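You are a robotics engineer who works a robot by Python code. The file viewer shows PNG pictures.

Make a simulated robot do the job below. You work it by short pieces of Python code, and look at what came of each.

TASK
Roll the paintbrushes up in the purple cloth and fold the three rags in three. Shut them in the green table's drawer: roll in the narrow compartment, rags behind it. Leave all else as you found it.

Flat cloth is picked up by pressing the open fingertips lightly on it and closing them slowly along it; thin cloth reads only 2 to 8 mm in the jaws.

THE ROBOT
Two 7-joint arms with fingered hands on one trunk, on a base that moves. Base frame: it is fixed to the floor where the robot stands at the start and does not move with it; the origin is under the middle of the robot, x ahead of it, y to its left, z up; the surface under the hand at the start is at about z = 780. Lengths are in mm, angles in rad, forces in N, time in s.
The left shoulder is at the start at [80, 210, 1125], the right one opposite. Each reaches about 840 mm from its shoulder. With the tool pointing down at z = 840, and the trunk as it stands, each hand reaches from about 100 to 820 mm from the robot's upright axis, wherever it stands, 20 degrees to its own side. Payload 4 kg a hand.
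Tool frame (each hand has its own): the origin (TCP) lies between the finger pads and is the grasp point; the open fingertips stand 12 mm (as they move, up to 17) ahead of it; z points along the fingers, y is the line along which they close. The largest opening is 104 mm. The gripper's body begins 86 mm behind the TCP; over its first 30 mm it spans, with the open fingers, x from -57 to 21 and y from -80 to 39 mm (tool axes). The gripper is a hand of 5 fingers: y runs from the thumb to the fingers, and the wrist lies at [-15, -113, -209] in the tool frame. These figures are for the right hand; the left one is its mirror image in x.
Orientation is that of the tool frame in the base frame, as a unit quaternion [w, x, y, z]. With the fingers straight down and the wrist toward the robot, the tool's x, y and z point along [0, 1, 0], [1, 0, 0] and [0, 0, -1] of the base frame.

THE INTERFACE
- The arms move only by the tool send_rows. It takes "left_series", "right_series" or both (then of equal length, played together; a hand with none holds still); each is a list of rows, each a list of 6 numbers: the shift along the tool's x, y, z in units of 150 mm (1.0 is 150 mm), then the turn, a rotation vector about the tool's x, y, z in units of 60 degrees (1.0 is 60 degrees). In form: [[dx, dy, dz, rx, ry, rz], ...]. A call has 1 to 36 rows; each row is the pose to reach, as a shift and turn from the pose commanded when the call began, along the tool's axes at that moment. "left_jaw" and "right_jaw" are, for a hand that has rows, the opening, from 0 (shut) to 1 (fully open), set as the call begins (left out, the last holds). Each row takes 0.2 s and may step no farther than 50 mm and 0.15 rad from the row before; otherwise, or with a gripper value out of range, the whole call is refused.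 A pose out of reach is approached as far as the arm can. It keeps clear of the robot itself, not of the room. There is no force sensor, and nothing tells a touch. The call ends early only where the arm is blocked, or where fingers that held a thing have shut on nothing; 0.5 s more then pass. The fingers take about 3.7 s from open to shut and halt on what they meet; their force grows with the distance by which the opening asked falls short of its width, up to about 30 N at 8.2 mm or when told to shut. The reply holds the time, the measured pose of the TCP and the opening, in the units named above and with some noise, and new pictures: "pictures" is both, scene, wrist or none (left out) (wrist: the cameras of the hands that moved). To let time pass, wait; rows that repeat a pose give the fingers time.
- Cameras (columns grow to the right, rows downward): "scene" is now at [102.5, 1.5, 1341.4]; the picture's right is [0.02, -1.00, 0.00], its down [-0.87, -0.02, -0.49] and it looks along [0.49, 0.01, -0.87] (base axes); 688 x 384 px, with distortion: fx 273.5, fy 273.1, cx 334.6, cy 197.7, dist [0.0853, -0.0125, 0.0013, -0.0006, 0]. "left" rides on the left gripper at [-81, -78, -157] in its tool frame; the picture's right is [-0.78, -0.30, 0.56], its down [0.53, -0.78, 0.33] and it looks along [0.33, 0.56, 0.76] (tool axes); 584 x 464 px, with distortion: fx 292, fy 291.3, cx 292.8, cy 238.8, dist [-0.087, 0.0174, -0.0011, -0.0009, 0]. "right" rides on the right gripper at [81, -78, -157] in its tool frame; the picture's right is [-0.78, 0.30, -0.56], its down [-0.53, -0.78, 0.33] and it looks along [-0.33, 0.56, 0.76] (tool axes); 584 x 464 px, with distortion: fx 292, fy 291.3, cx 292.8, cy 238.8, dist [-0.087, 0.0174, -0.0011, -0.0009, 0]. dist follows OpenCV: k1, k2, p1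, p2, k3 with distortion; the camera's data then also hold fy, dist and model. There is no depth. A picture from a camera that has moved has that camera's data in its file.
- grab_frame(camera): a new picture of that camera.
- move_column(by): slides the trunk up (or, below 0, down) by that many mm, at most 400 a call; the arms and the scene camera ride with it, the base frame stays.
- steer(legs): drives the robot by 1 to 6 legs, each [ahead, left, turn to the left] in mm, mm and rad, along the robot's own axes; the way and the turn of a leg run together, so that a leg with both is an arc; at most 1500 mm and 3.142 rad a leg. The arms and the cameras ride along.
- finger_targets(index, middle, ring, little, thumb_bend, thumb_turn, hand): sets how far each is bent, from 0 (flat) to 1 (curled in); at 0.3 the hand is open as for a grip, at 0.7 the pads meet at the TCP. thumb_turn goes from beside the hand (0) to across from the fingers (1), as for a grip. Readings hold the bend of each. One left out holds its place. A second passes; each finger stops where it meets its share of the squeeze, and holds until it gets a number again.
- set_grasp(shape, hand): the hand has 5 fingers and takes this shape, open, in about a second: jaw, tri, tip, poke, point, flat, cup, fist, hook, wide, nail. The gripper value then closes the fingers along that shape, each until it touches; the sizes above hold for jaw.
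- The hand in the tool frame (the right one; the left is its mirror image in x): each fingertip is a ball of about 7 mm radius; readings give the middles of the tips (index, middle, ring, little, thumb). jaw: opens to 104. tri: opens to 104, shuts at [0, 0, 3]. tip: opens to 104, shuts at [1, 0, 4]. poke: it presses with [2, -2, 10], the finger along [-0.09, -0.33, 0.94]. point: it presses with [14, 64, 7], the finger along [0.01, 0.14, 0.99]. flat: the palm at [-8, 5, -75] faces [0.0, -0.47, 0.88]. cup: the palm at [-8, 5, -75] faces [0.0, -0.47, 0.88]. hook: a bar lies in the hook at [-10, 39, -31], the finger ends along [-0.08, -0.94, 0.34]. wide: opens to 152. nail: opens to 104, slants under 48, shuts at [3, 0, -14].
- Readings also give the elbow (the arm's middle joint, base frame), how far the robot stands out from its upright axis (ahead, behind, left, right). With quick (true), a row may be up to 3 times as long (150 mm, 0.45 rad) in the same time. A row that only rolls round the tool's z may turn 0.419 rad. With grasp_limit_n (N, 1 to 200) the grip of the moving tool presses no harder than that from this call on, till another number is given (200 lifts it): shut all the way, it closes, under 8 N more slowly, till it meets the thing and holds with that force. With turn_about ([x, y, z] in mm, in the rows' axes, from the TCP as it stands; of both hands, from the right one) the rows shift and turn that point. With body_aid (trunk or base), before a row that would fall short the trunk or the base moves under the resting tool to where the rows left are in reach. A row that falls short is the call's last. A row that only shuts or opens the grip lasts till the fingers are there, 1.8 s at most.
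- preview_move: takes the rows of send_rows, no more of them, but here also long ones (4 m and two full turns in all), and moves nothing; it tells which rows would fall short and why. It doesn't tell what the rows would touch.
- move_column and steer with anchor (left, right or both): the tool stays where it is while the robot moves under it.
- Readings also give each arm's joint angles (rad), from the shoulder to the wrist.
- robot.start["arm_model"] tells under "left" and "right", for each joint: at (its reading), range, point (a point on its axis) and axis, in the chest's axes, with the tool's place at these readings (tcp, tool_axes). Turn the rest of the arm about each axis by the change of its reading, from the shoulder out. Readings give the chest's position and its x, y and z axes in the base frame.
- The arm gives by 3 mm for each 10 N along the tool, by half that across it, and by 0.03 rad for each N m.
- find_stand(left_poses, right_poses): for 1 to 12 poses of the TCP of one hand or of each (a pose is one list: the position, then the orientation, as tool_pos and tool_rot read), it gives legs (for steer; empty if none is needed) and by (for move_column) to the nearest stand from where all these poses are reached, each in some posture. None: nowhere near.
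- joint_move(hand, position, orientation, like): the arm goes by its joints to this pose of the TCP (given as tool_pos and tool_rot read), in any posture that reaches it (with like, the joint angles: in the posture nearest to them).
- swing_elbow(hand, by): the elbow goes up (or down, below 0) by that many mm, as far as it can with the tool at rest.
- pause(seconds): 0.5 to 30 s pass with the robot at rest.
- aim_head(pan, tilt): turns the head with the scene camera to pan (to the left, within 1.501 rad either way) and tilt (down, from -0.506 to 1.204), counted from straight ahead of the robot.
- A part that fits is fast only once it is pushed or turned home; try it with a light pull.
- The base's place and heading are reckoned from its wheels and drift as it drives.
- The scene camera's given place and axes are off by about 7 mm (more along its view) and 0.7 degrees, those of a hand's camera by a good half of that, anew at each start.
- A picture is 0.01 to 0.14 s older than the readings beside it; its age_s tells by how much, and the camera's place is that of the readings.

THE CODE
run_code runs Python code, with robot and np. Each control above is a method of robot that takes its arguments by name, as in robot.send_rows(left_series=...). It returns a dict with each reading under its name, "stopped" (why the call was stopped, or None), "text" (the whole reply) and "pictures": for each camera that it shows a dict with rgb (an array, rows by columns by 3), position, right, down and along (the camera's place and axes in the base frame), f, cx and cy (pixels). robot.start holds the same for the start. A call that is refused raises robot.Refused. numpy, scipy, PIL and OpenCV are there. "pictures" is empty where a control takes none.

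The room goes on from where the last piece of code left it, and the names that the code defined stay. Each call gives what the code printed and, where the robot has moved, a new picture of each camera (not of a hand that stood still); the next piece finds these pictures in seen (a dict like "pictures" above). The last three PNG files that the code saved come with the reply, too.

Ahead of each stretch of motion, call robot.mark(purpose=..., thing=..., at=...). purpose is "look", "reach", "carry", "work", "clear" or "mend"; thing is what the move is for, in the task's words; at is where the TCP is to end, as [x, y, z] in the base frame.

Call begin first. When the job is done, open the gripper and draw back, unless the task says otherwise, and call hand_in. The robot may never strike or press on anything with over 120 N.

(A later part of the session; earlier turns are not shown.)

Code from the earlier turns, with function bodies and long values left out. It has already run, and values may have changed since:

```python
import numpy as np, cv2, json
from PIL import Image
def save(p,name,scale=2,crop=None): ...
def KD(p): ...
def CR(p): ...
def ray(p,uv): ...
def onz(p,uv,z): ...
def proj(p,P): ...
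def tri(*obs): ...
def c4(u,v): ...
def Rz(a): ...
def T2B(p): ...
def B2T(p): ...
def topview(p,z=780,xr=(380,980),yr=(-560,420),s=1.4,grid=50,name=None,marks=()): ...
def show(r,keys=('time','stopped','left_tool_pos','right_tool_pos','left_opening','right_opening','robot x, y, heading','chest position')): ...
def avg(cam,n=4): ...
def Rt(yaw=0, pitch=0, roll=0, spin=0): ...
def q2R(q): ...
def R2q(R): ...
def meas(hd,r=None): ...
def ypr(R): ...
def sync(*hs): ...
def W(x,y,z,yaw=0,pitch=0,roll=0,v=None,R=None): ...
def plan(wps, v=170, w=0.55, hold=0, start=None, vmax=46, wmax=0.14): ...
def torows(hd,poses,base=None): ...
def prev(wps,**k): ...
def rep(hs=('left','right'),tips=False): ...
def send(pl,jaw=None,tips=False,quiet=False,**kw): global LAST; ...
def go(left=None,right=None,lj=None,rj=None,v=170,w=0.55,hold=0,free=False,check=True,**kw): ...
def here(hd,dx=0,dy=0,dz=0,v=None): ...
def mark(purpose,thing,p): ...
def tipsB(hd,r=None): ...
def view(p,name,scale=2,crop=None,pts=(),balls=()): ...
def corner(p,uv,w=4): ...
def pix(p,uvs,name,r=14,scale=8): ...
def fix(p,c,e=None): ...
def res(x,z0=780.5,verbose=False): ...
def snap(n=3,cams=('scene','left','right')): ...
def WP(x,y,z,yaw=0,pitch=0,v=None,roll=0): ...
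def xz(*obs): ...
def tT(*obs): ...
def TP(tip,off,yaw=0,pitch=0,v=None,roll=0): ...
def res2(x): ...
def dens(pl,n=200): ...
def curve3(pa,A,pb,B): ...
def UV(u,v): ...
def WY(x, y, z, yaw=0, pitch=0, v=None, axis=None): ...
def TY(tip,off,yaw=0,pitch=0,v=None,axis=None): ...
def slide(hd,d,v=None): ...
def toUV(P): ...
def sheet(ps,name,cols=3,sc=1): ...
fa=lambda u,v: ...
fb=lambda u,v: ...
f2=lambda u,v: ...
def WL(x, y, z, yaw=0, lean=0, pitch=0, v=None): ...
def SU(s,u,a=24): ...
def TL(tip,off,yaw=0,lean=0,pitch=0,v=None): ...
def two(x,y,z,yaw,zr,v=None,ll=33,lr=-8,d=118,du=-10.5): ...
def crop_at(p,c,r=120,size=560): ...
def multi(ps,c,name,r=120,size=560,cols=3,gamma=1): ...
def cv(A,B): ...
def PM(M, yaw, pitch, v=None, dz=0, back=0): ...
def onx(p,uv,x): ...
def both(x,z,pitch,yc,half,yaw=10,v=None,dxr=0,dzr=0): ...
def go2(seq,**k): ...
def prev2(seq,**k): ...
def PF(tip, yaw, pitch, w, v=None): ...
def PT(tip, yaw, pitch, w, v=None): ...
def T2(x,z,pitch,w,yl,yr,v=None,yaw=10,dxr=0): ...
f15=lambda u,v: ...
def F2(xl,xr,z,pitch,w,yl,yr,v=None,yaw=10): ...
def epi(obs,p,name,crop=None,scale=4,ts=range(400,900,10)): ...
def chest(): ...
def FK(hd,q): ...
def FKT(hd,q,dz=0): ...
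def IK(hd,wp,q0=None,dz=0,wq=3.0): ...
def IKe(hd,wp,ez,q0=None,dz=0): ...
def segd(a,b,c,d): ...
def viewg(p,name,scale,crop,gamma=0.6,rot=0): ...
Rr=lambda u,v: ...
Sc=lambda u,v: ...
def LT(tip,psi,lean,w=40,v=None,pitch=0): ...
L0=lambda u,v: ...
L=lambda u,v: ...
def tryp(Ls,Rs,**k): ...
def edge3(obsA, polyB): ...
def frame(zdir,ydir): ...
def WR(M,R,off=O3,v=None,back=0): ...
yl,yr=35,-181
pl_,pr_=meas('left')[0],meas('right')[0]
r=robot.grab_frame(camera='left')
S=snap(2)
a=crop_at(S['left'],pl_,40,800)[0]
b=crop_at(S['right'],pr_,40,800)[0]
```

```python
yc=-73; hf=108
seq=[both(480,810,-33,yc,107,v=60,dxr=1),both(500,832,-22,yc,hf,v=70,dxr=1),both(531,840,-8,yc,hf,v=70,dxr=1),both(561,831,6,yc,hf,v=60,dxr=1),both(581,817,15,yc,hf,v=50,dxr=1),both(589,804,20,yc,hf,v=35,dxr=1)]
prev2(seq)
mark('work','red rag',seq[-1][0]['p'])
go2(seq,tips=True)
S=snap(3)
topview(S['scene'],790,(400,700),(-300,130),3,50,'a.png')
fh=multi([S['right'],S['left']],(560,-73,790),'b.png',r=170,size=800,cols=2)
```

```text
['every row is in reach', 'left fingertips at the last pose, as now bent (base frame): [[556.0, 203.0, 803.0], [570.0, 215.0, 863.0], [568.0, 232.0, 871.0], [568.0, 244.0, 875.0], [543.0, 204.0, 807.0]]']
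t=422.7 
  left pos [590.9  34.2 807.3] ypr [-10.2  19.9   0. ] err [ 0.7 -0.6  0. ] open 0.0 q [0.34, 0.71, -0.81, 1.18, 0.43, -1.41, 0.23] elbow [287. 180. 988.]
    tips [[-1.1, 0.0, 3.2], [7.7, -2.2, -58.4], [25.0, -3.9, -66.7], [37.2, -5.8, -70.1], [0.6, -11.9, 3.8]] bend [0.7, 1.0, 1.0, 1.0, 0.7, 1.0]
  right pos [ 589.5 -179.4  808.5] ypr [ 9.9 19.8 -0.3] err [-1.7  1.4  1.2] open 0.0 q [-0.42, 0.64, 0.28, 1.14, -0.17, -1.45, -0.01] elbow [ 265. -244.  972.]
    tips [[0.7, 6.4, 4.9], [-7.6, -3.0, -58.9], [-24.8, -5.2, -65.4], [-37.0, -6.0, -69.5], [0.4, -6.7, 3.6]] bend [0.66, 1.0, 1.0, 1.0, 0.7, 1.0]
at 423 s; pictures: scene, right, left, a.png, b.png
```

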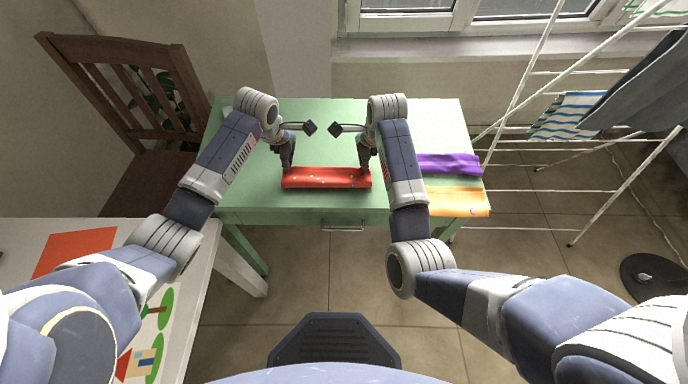

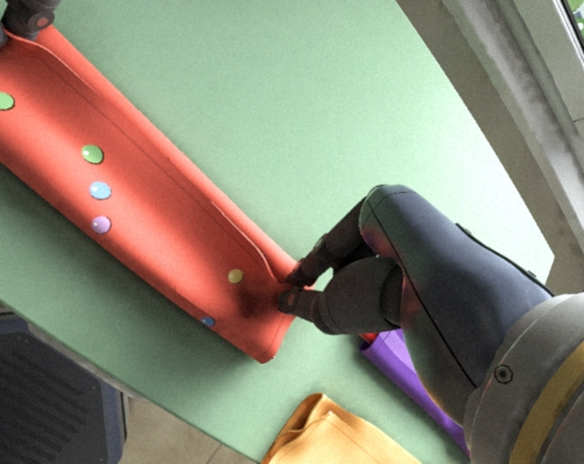

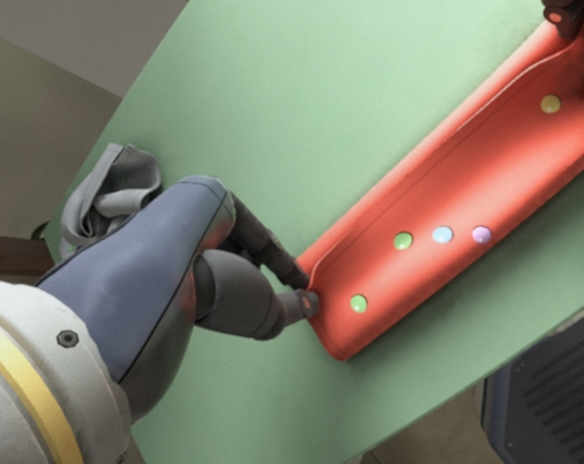

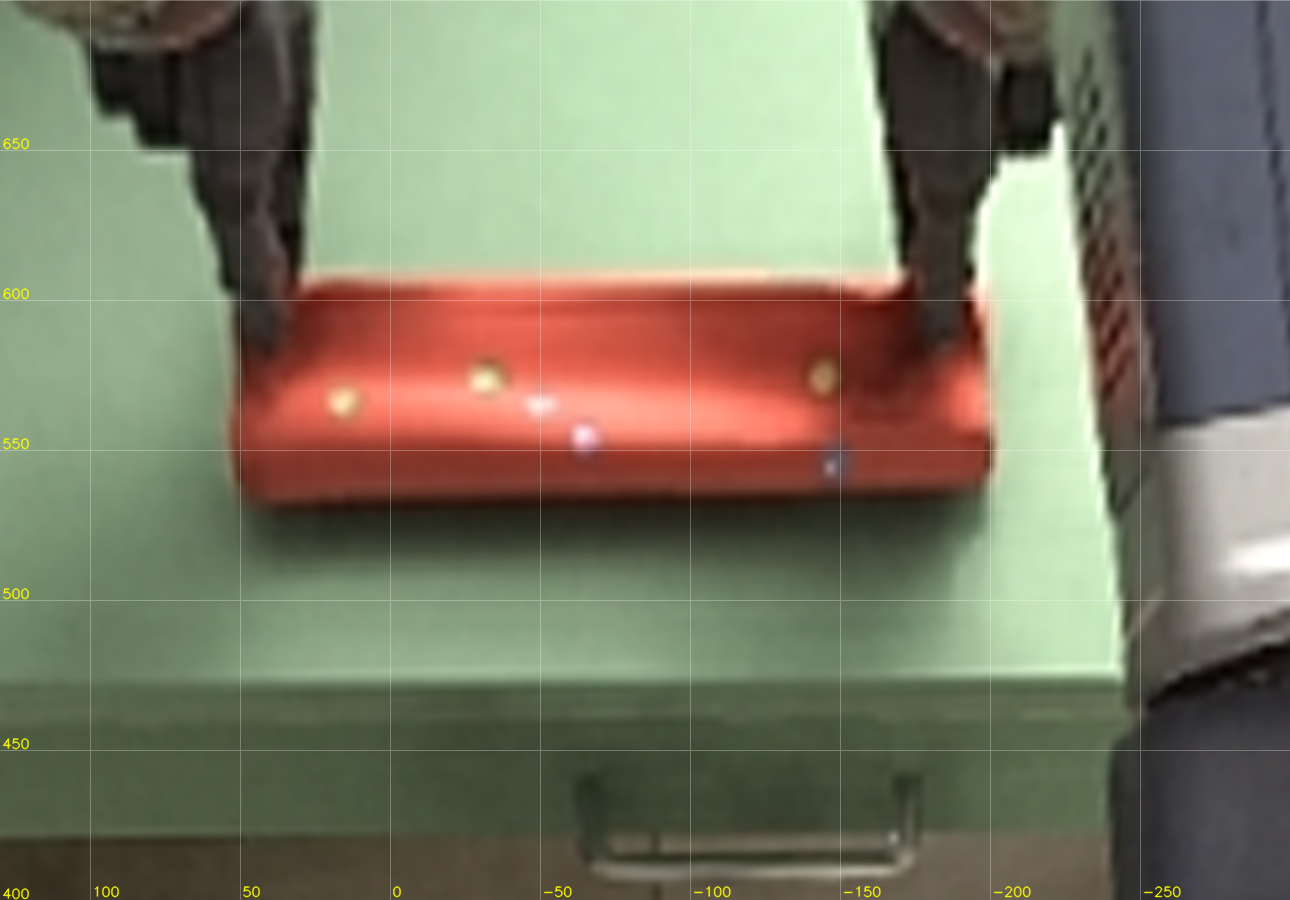

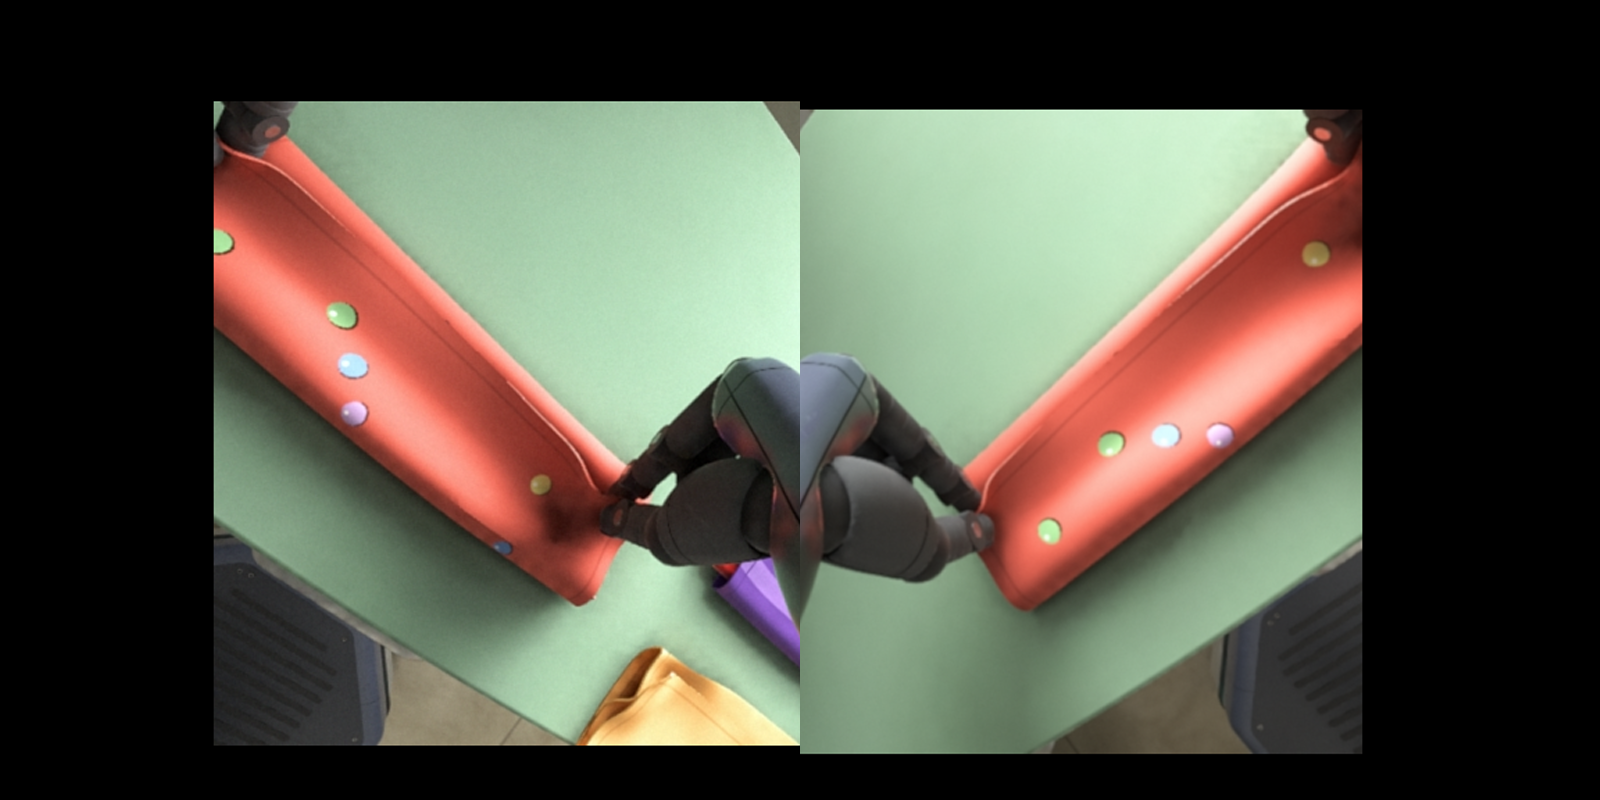

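```python
mark('clear','red rag',(640,35,830))
go(left=[here('left',2,0,1)],right=[here('right',2,0,1)],lj=20,rj=20,hold=1,quiet=True)
seq=[both(612,814,20,yc,hf,v=50,dxr=1),both(640,832,12,yc,hf,v=80,dxr=1)]
go2(seq,tips=True)
S=snap(3)
topview(S['scene'],790,(400,700),(-300,130),3,50,'a.png')
fh=multi([S['right'],S['left']],(570,-73,790),'b.png',r=170,size=800,cols=2)
```

```text
t=425.8 
  left pos [640.8  34.  835.9] ypr [-10.1  11.8   0.1] err [ 0.  -0.8  0.5] open 23.2 q [0.31, 0.78, -0.77, 1.14, 0.42, -1.3, 0.21] elbow [ 305.  179. 1001.]
    tips [[0.4, 16.8, 4.2], [8.1, -3.7, -46.8], [24.7, -7.4, -55.9], [37.2, -9.3, -61.8], [-0.4, -18.1, 2.5]] bend [0.62, 0.93, 0.95, 0.96, 0.62, 1.0]
  right pos [ 640.  -180.7  836.9] ypr [10.  12.1  0.1] err [-1.7  0.2  1.5] open 20.5 q [-0.38, 0.71, 0.27, 1.09, -0.16, -1.34, -0.04] elbow [ 286. -243.  986.]
    tips [[0.9, 18.4, 3.6], [-9.0, -4.3, -47.9], [-24.6, -7.4, -54.7], [-36.0, -8.0, -62.2], [0.5, -17.1, 3.2]] bend [0.61, 0.93, 0.95, 0.96, 0.62, 1.0]
at 426 s; pictures: scene, right, left, a.png, b.png
```

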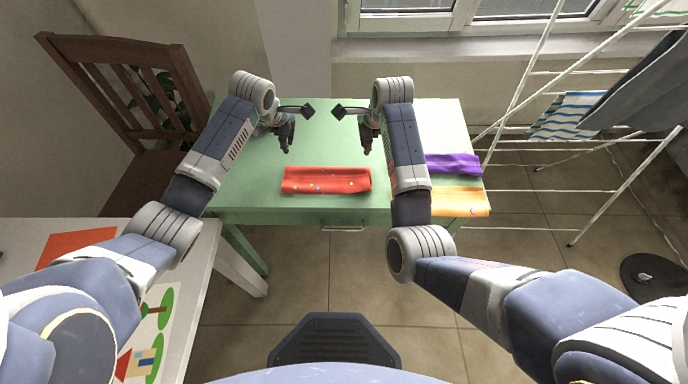

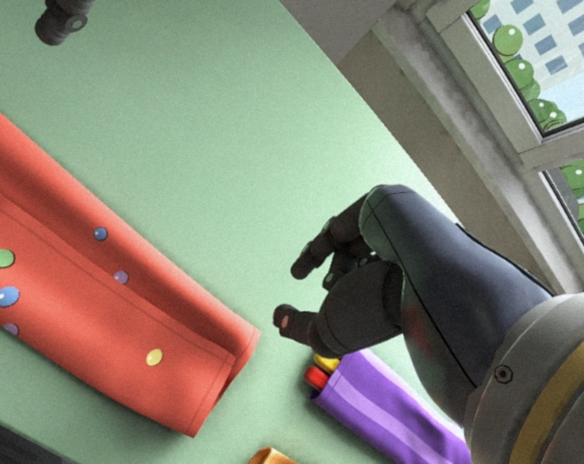

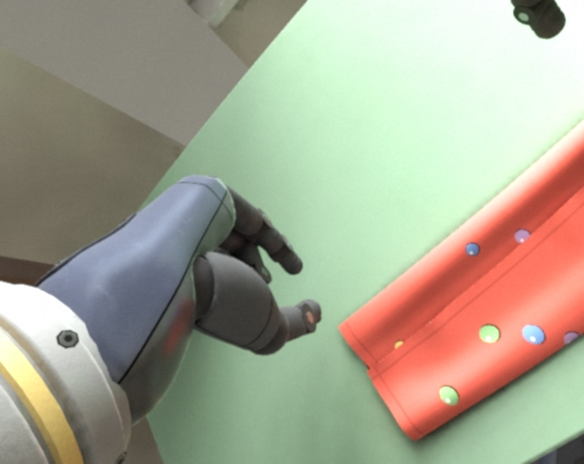

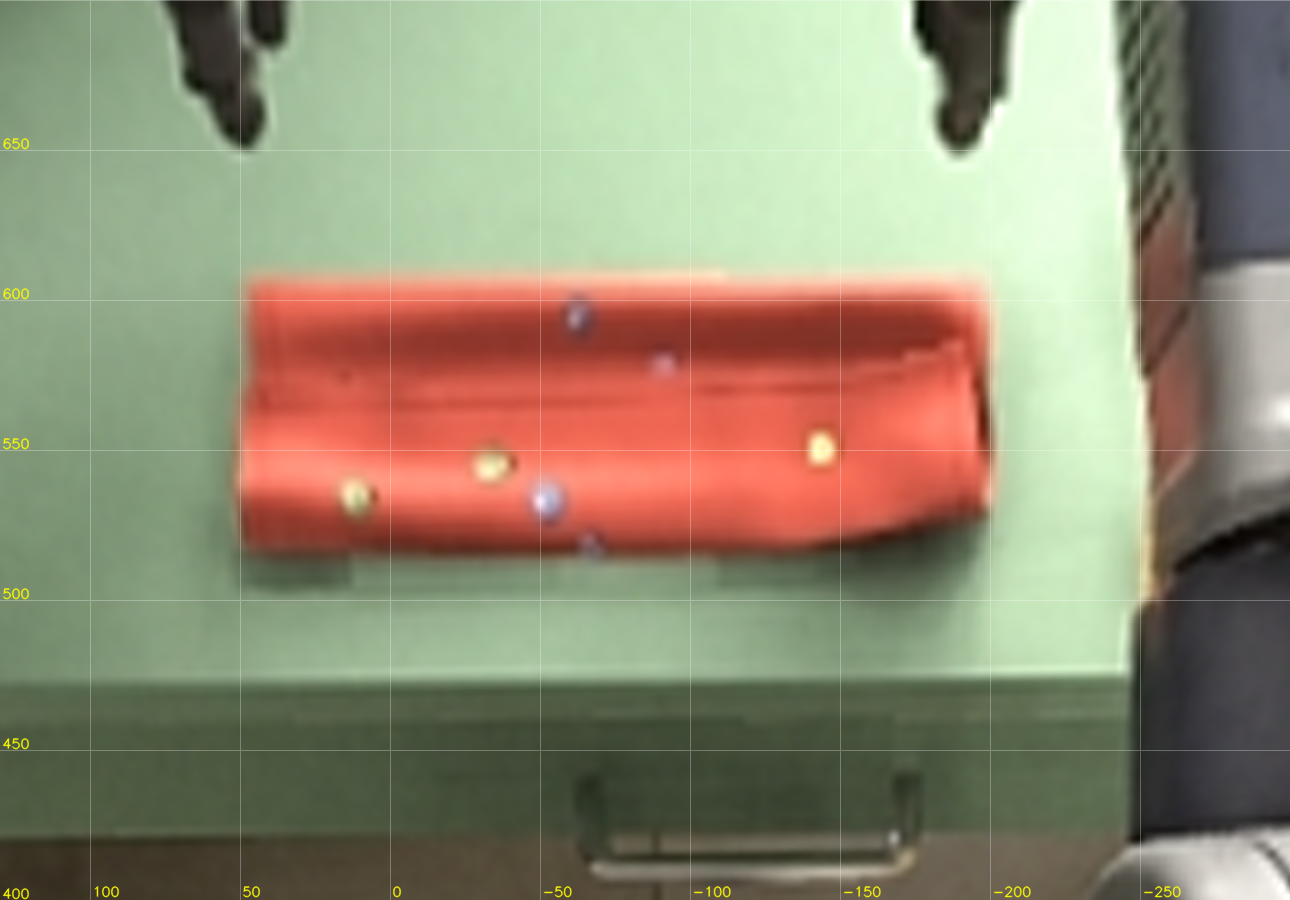

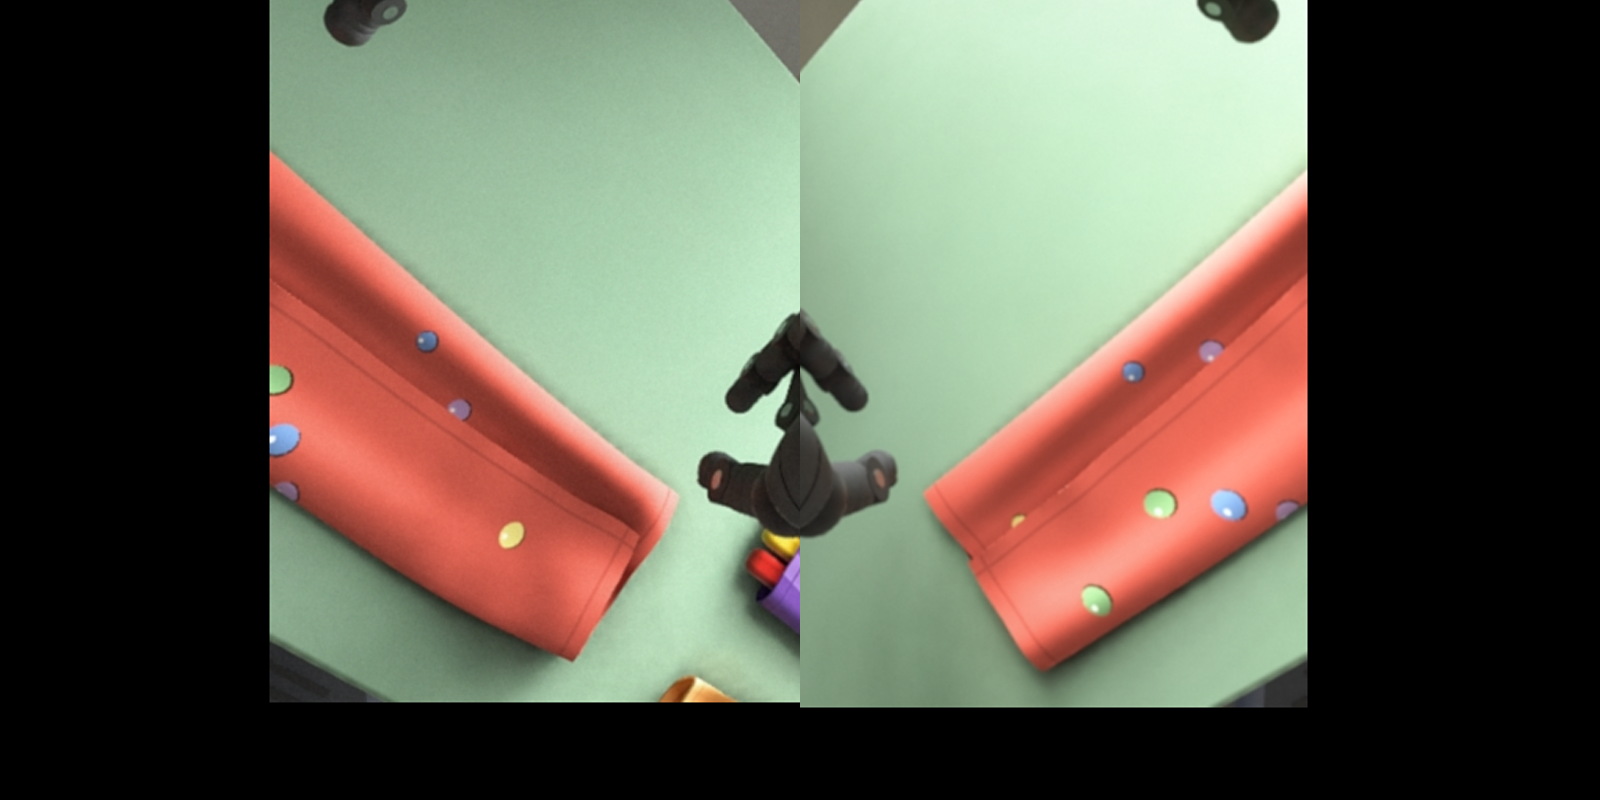

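```python
yl,yr=24,-170
seq=[F2(603,603,826,6,30,yl,yr,v=90),F2(584,584,806,4,30,yl,yr,v=60),F2(585,585,792,4,30,yl,yr,v=30),F2(607,605,792,4,30,yl,yr,v=20)]
prev2(seq)
mark('mend','red rag flap',seq[-1][0]['p'])
go2(seq,lj=30,rj=30,tips=True)
S=snap(3)
topview(S['scene'],790,(400,700),(-300,130),3,50,'a.png')
fh=multi([S['right'],S['left']],(570,-73,790),'b.png',r=150,size=800,cols=2)
```

```text
['every row is in reach', 'left fingertips at the last pose, as now bent (base frame): [[568.0, 199.0, 792.0], [550.0, 205.0, 845.0], [546.0, 221.0, 854.0], [543.0, 233.0, 860.0], [534.0, 195.0, 796.0]]']
t=429.7 
  left pos [585.2  26.8 797.5] ypr [-10.1   3.9   0.1] err [ 0.  -1.1 -0.1] open 29.3 q [0.48, 0.46, -0.87, 1.43, 0.22, -1.16, 0.22] elbow [219. 175. 950.]
    tips [[-0.5, 21.7, 3.7], [8.8, -4.7, -46.9], [24.9, -7.0, -55.1], [36.2, -8.0, -62.6], [-0.5, -23.3, 3.0]] bend [0.58, 0.93, 0.95, 0.96, 0.59, 1.0]
  right pos [ 581.1 -173.4  798.2] ypr [9.8 4.  0.1] err [-2.1  0.5  0.6] open 28.9 q [-0.48, 0.38, 0.26, 1.39, -0.13, -1.18, 0.05] elbow [ 200. -267.  939.]
    tips [[-0.3, 21.9, 3.5], [-9.7, -3.8, -46.8], [-24.6, -7.4, -54.7], [-36.0, -8.0, -62.2], [0.6, -23.6, 3.0]] bend [0.58, 0.93, 0.95, 0.96, 0.58, 1.0]
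at 430 s; pictures: scene, right, left, a.png, b.png
```

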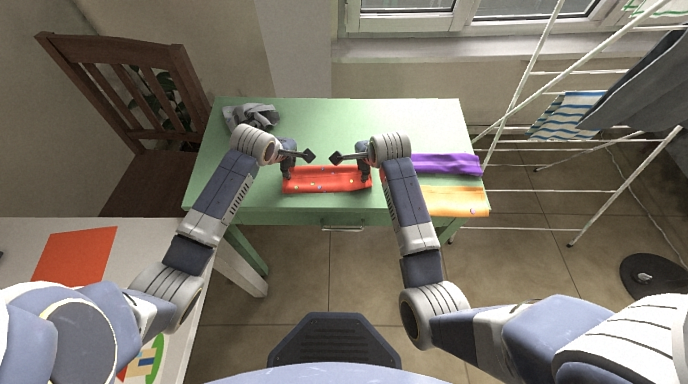

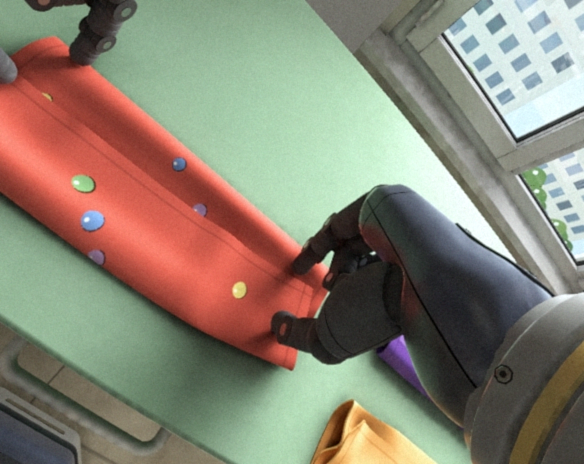

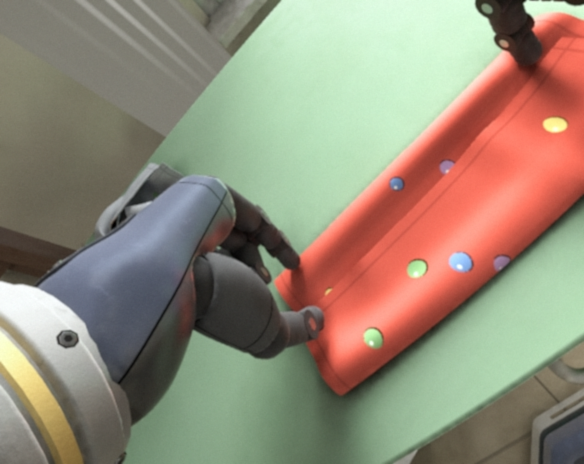

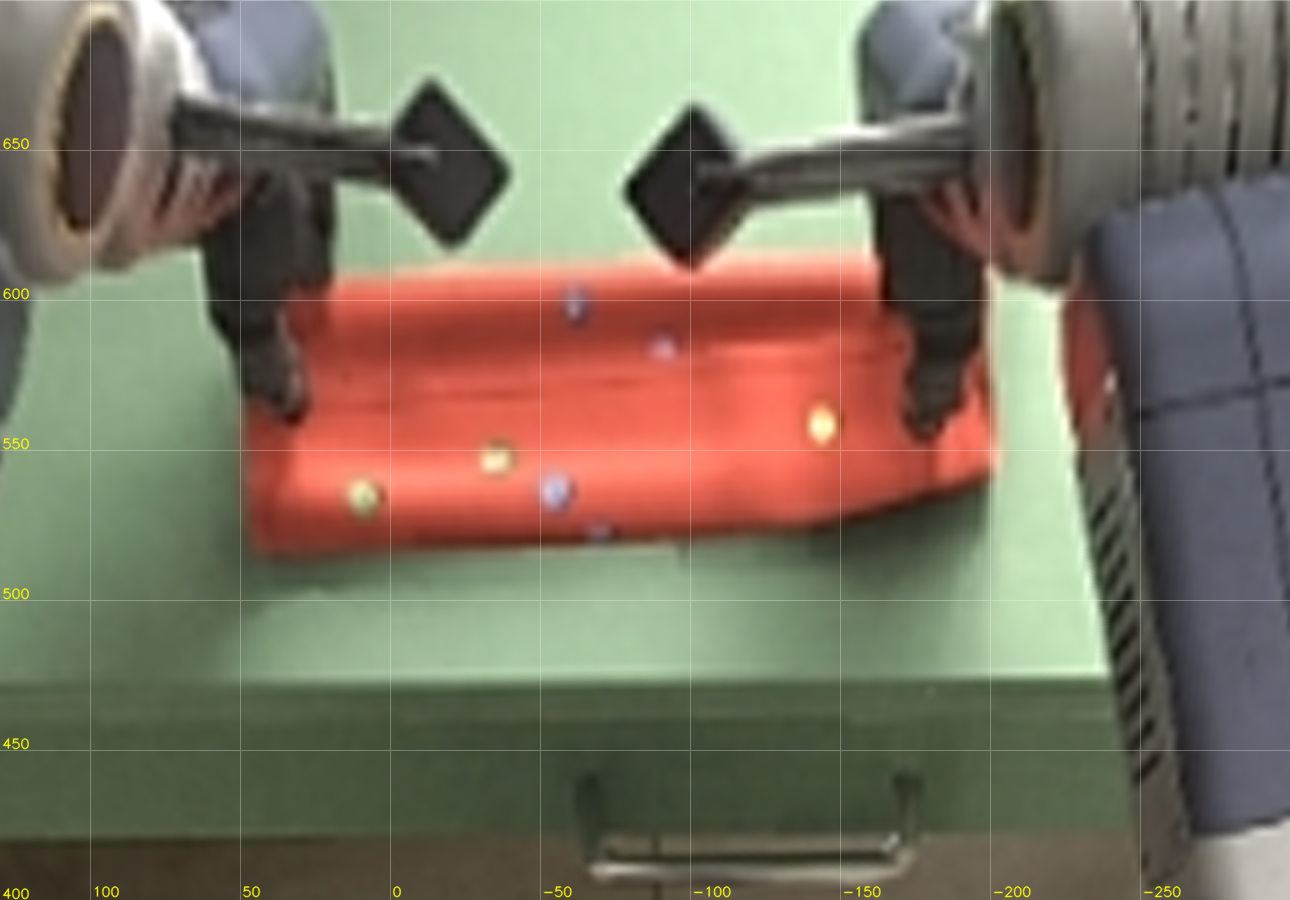

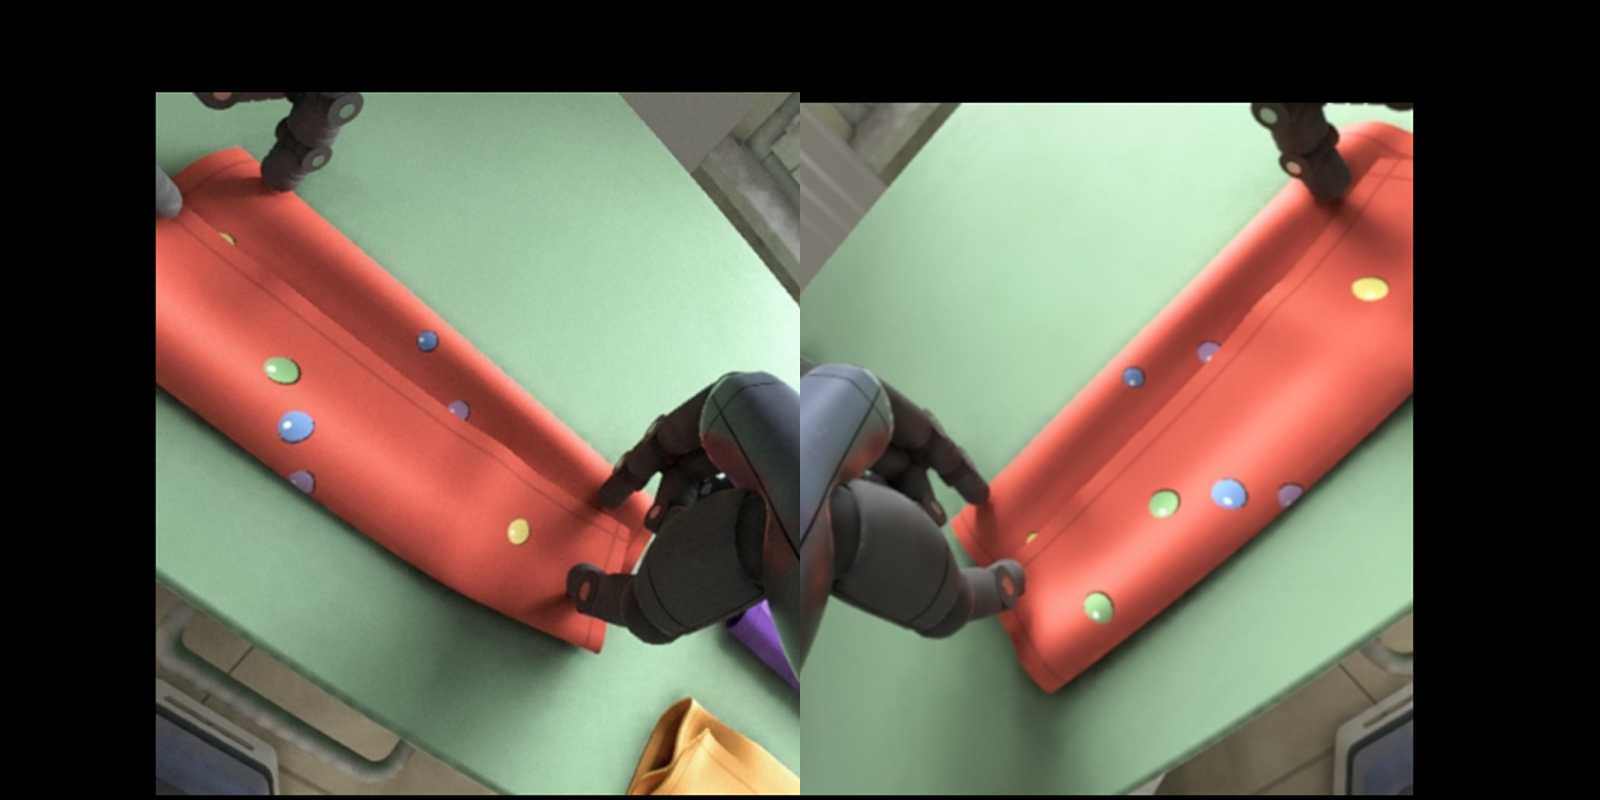

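```python
def FF(xl,xr,z,pitch,w,v=None,dzr=-0.8): return PF((xl,yl,z),-10,pitch,w,v),PF((xr,yr,z+dzr),10,pitch,w,v)
mark('mend','red rag flap',(548,yl,792))
go2([FF(600,607,800,2,21,v=40),FF(593,605,796,1,21,v=30),FF(593,605,787.5,1,21,v=15)],lj=21,rj=21,tips=True)
go2([FF(593,605,787.5,0.4,76,v=14)],lj=76,rj=76,tips=True)
S=snap(3)
topview(S['scene'],785,(400,700),(-300,130),3,50,'a.png')
fh=multi([S['right'],S['left']],(550,-73,790),'b.png',r=150,size=800,cols=2)
```

```text
t=431.4 
  left pos [575.6  26.6 793.3] ypr [-10.2   0.9  -0. ] err [ 0.3 -0.5  1.5] open 19.4 q [0.53, 0.37, -0.88, 1.48, 0.17, -1.1, 0.2] elbow [194. 167. 941.]
    tips [[0.8, 18.1, 4.7], [8.8, -4.7, -46.9], [24.9, -7.0, -55.1], [36.2, -8.0, -62.6], [0.4, -18.0, 2.4]] bend [0.61, 0.93, 0.95, 0.96, 0.62, 1.0]
  right pos [ 585.3 -172.2  793.8] ypr [ 9.8  0.8 -0.1] err [-2.   1.   2.8] open 20.9 q [-0.48, 0.35, 0.26, 1.39, -0.13, -1.1, 0.07] elbow [ 192. -271.  937.]
    tips [[-0.3, 17.1, 4.7], [-9.7, -3.8, -46.8], [-24.6, -7.4, -54.7], [-36.0, -8.0, -62.2], [0.3, -17.2, 3.2]] bend [0.62, 0.93, 0.95, 0.96, 0.62, 1.0]
t=433.9 
  left pos [548.7  30.9 792.2] ypr [-10.1   0.5   0. ] err [ 0.5 -1.   0.4] open 76.4 q [0.61, 0.25, -0.88, 1.59, 0.12, -1.11, 0.13] elbow [161. 154. 931.]
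    tips [[0.5, 44.8, 3.5], [8.8, -4.7, -46.9], [24.9, -7.0, -55.1], [36.2, -8.0, -62.6], [0.0, -44.9, 3.2]] bend [0.4, 0.93, 0.95, 0.96, 0.41, 0.99]
  right pos [ 558.7 -177.   793.6] ypr [ 9.8  0.5 -0.2] err [-1.6  0.9  2.6] open 77.9 q [-0.51, 0.26, 0.25, 1.5, -0.12, -1.12, 0.09] elbow [ 167. -283.  930.]
    tips [[-0.1, 44.3, 4.3], [-9.7, -3.8, -46.8], [-24.6, -7.4, -54.7], [-36.0, -8.0, -62.2], [0.8, -45.9, 3.3]] bend [0.41, 0.93, 0.95, 0.96, 0.39, 0.99]
at 434 s; pictures: scene, right, left, a.png, b.png
```

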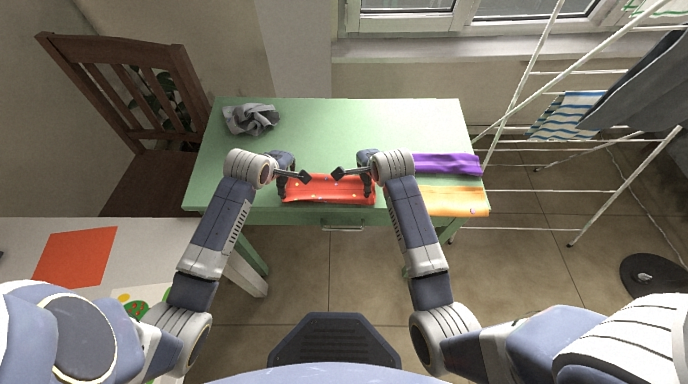

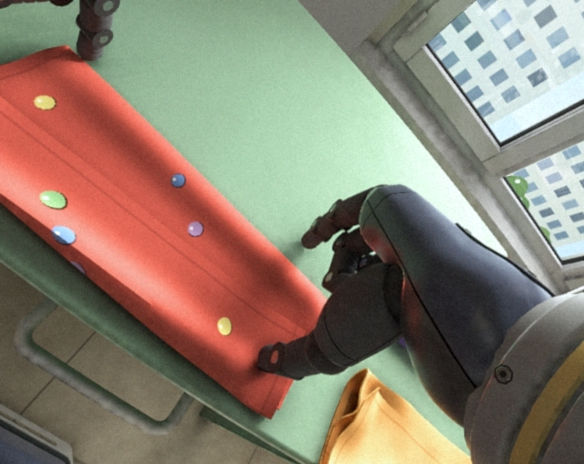

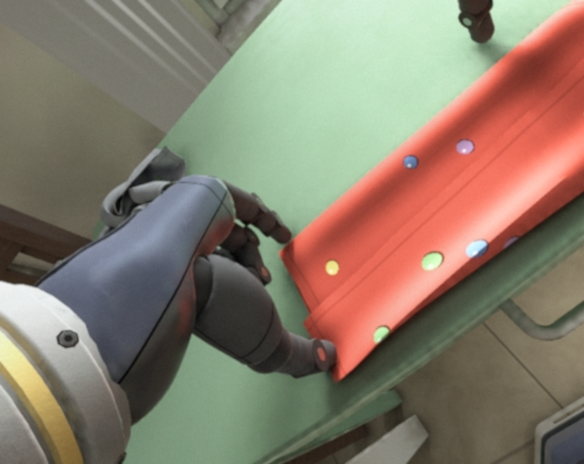

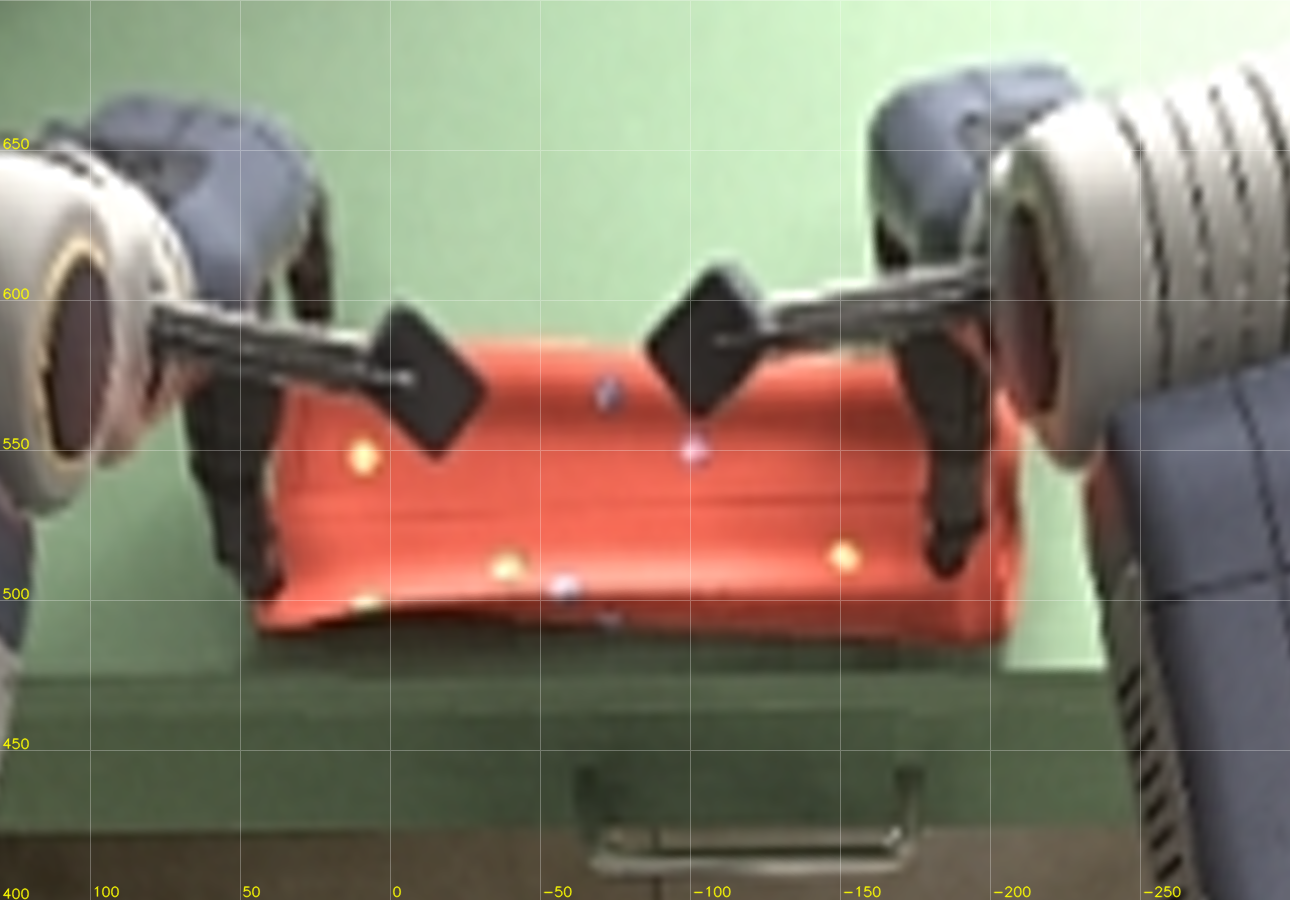

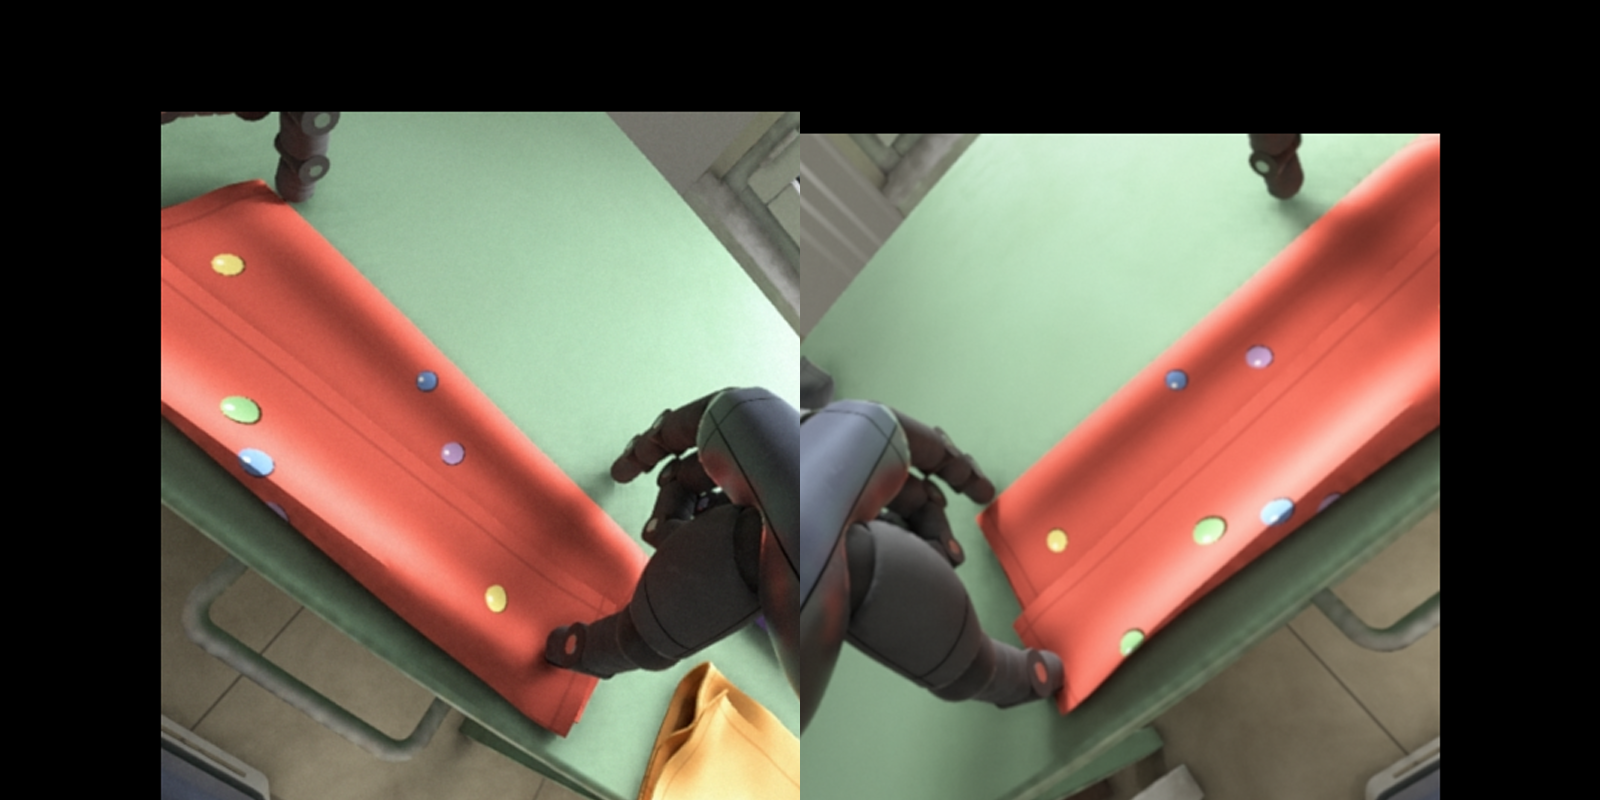

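```python
mark('mend','red rag flap',(535,yl,822))
go(left=[here('left',0,0,5,v=15),here('left',-8,0,14,v=25),here('left',-10,0,32,v=60)],right=[here('right',0,0,6,v=15),here('right',-14,0,15,v=25),here('right',-18,0,33,v=60)],tips=True)
S=snap(3)
topview(S['scene'],785,(400,700),(-300,130),3,50,'a.png')
fh=multi([S['right'],S['left']],(530,-80,790),'b.png',r=170,size=800,cols=2)
```

```text
t=435.7 
  left pos [538.7  31.1 823.7] ypr [-10.1   0.5   0. ] err [ 0.5 -0.8 -0.1] open 76.8 q [0.61, 0.26, -0.87, 1.7, 0.12, -1.22, 0.13] elbow [161. 154. 931.]
    tips [[0.5, 44.8, 3.5], [8.8, -4.7, -46.9], [24.9, -7.0, -55.1], [36.2, -8.0, -62.6], [0.3, -46.4, 3.1]] bend [0.4, 0.93, 0.95, 0.96, 0.41, 0.99]
  right pos [ 540.  -176.9  824.9] ypr [ 9.8  0.4 -0.2] err [-2.2  1.   0.9] open 73.7 q [-0.52, 0.23, 0.23, 1.64, -0.13, -1.23, 0.11] elbow [ 160. -286.  928.]
    tips [[-0.1, 44.3, 4.3], [-9.7, -3.8, -46.8], [-24.6, -7.4, -54.7], [-36.0, -8.0, -62.2], [0.1, -46.5, 1.7]] bend [0.41, 0.93, 0.95, 0.96, 0.42, 0.99]
at 436 s; pictures: scene, right, left, a.png, b.png
```

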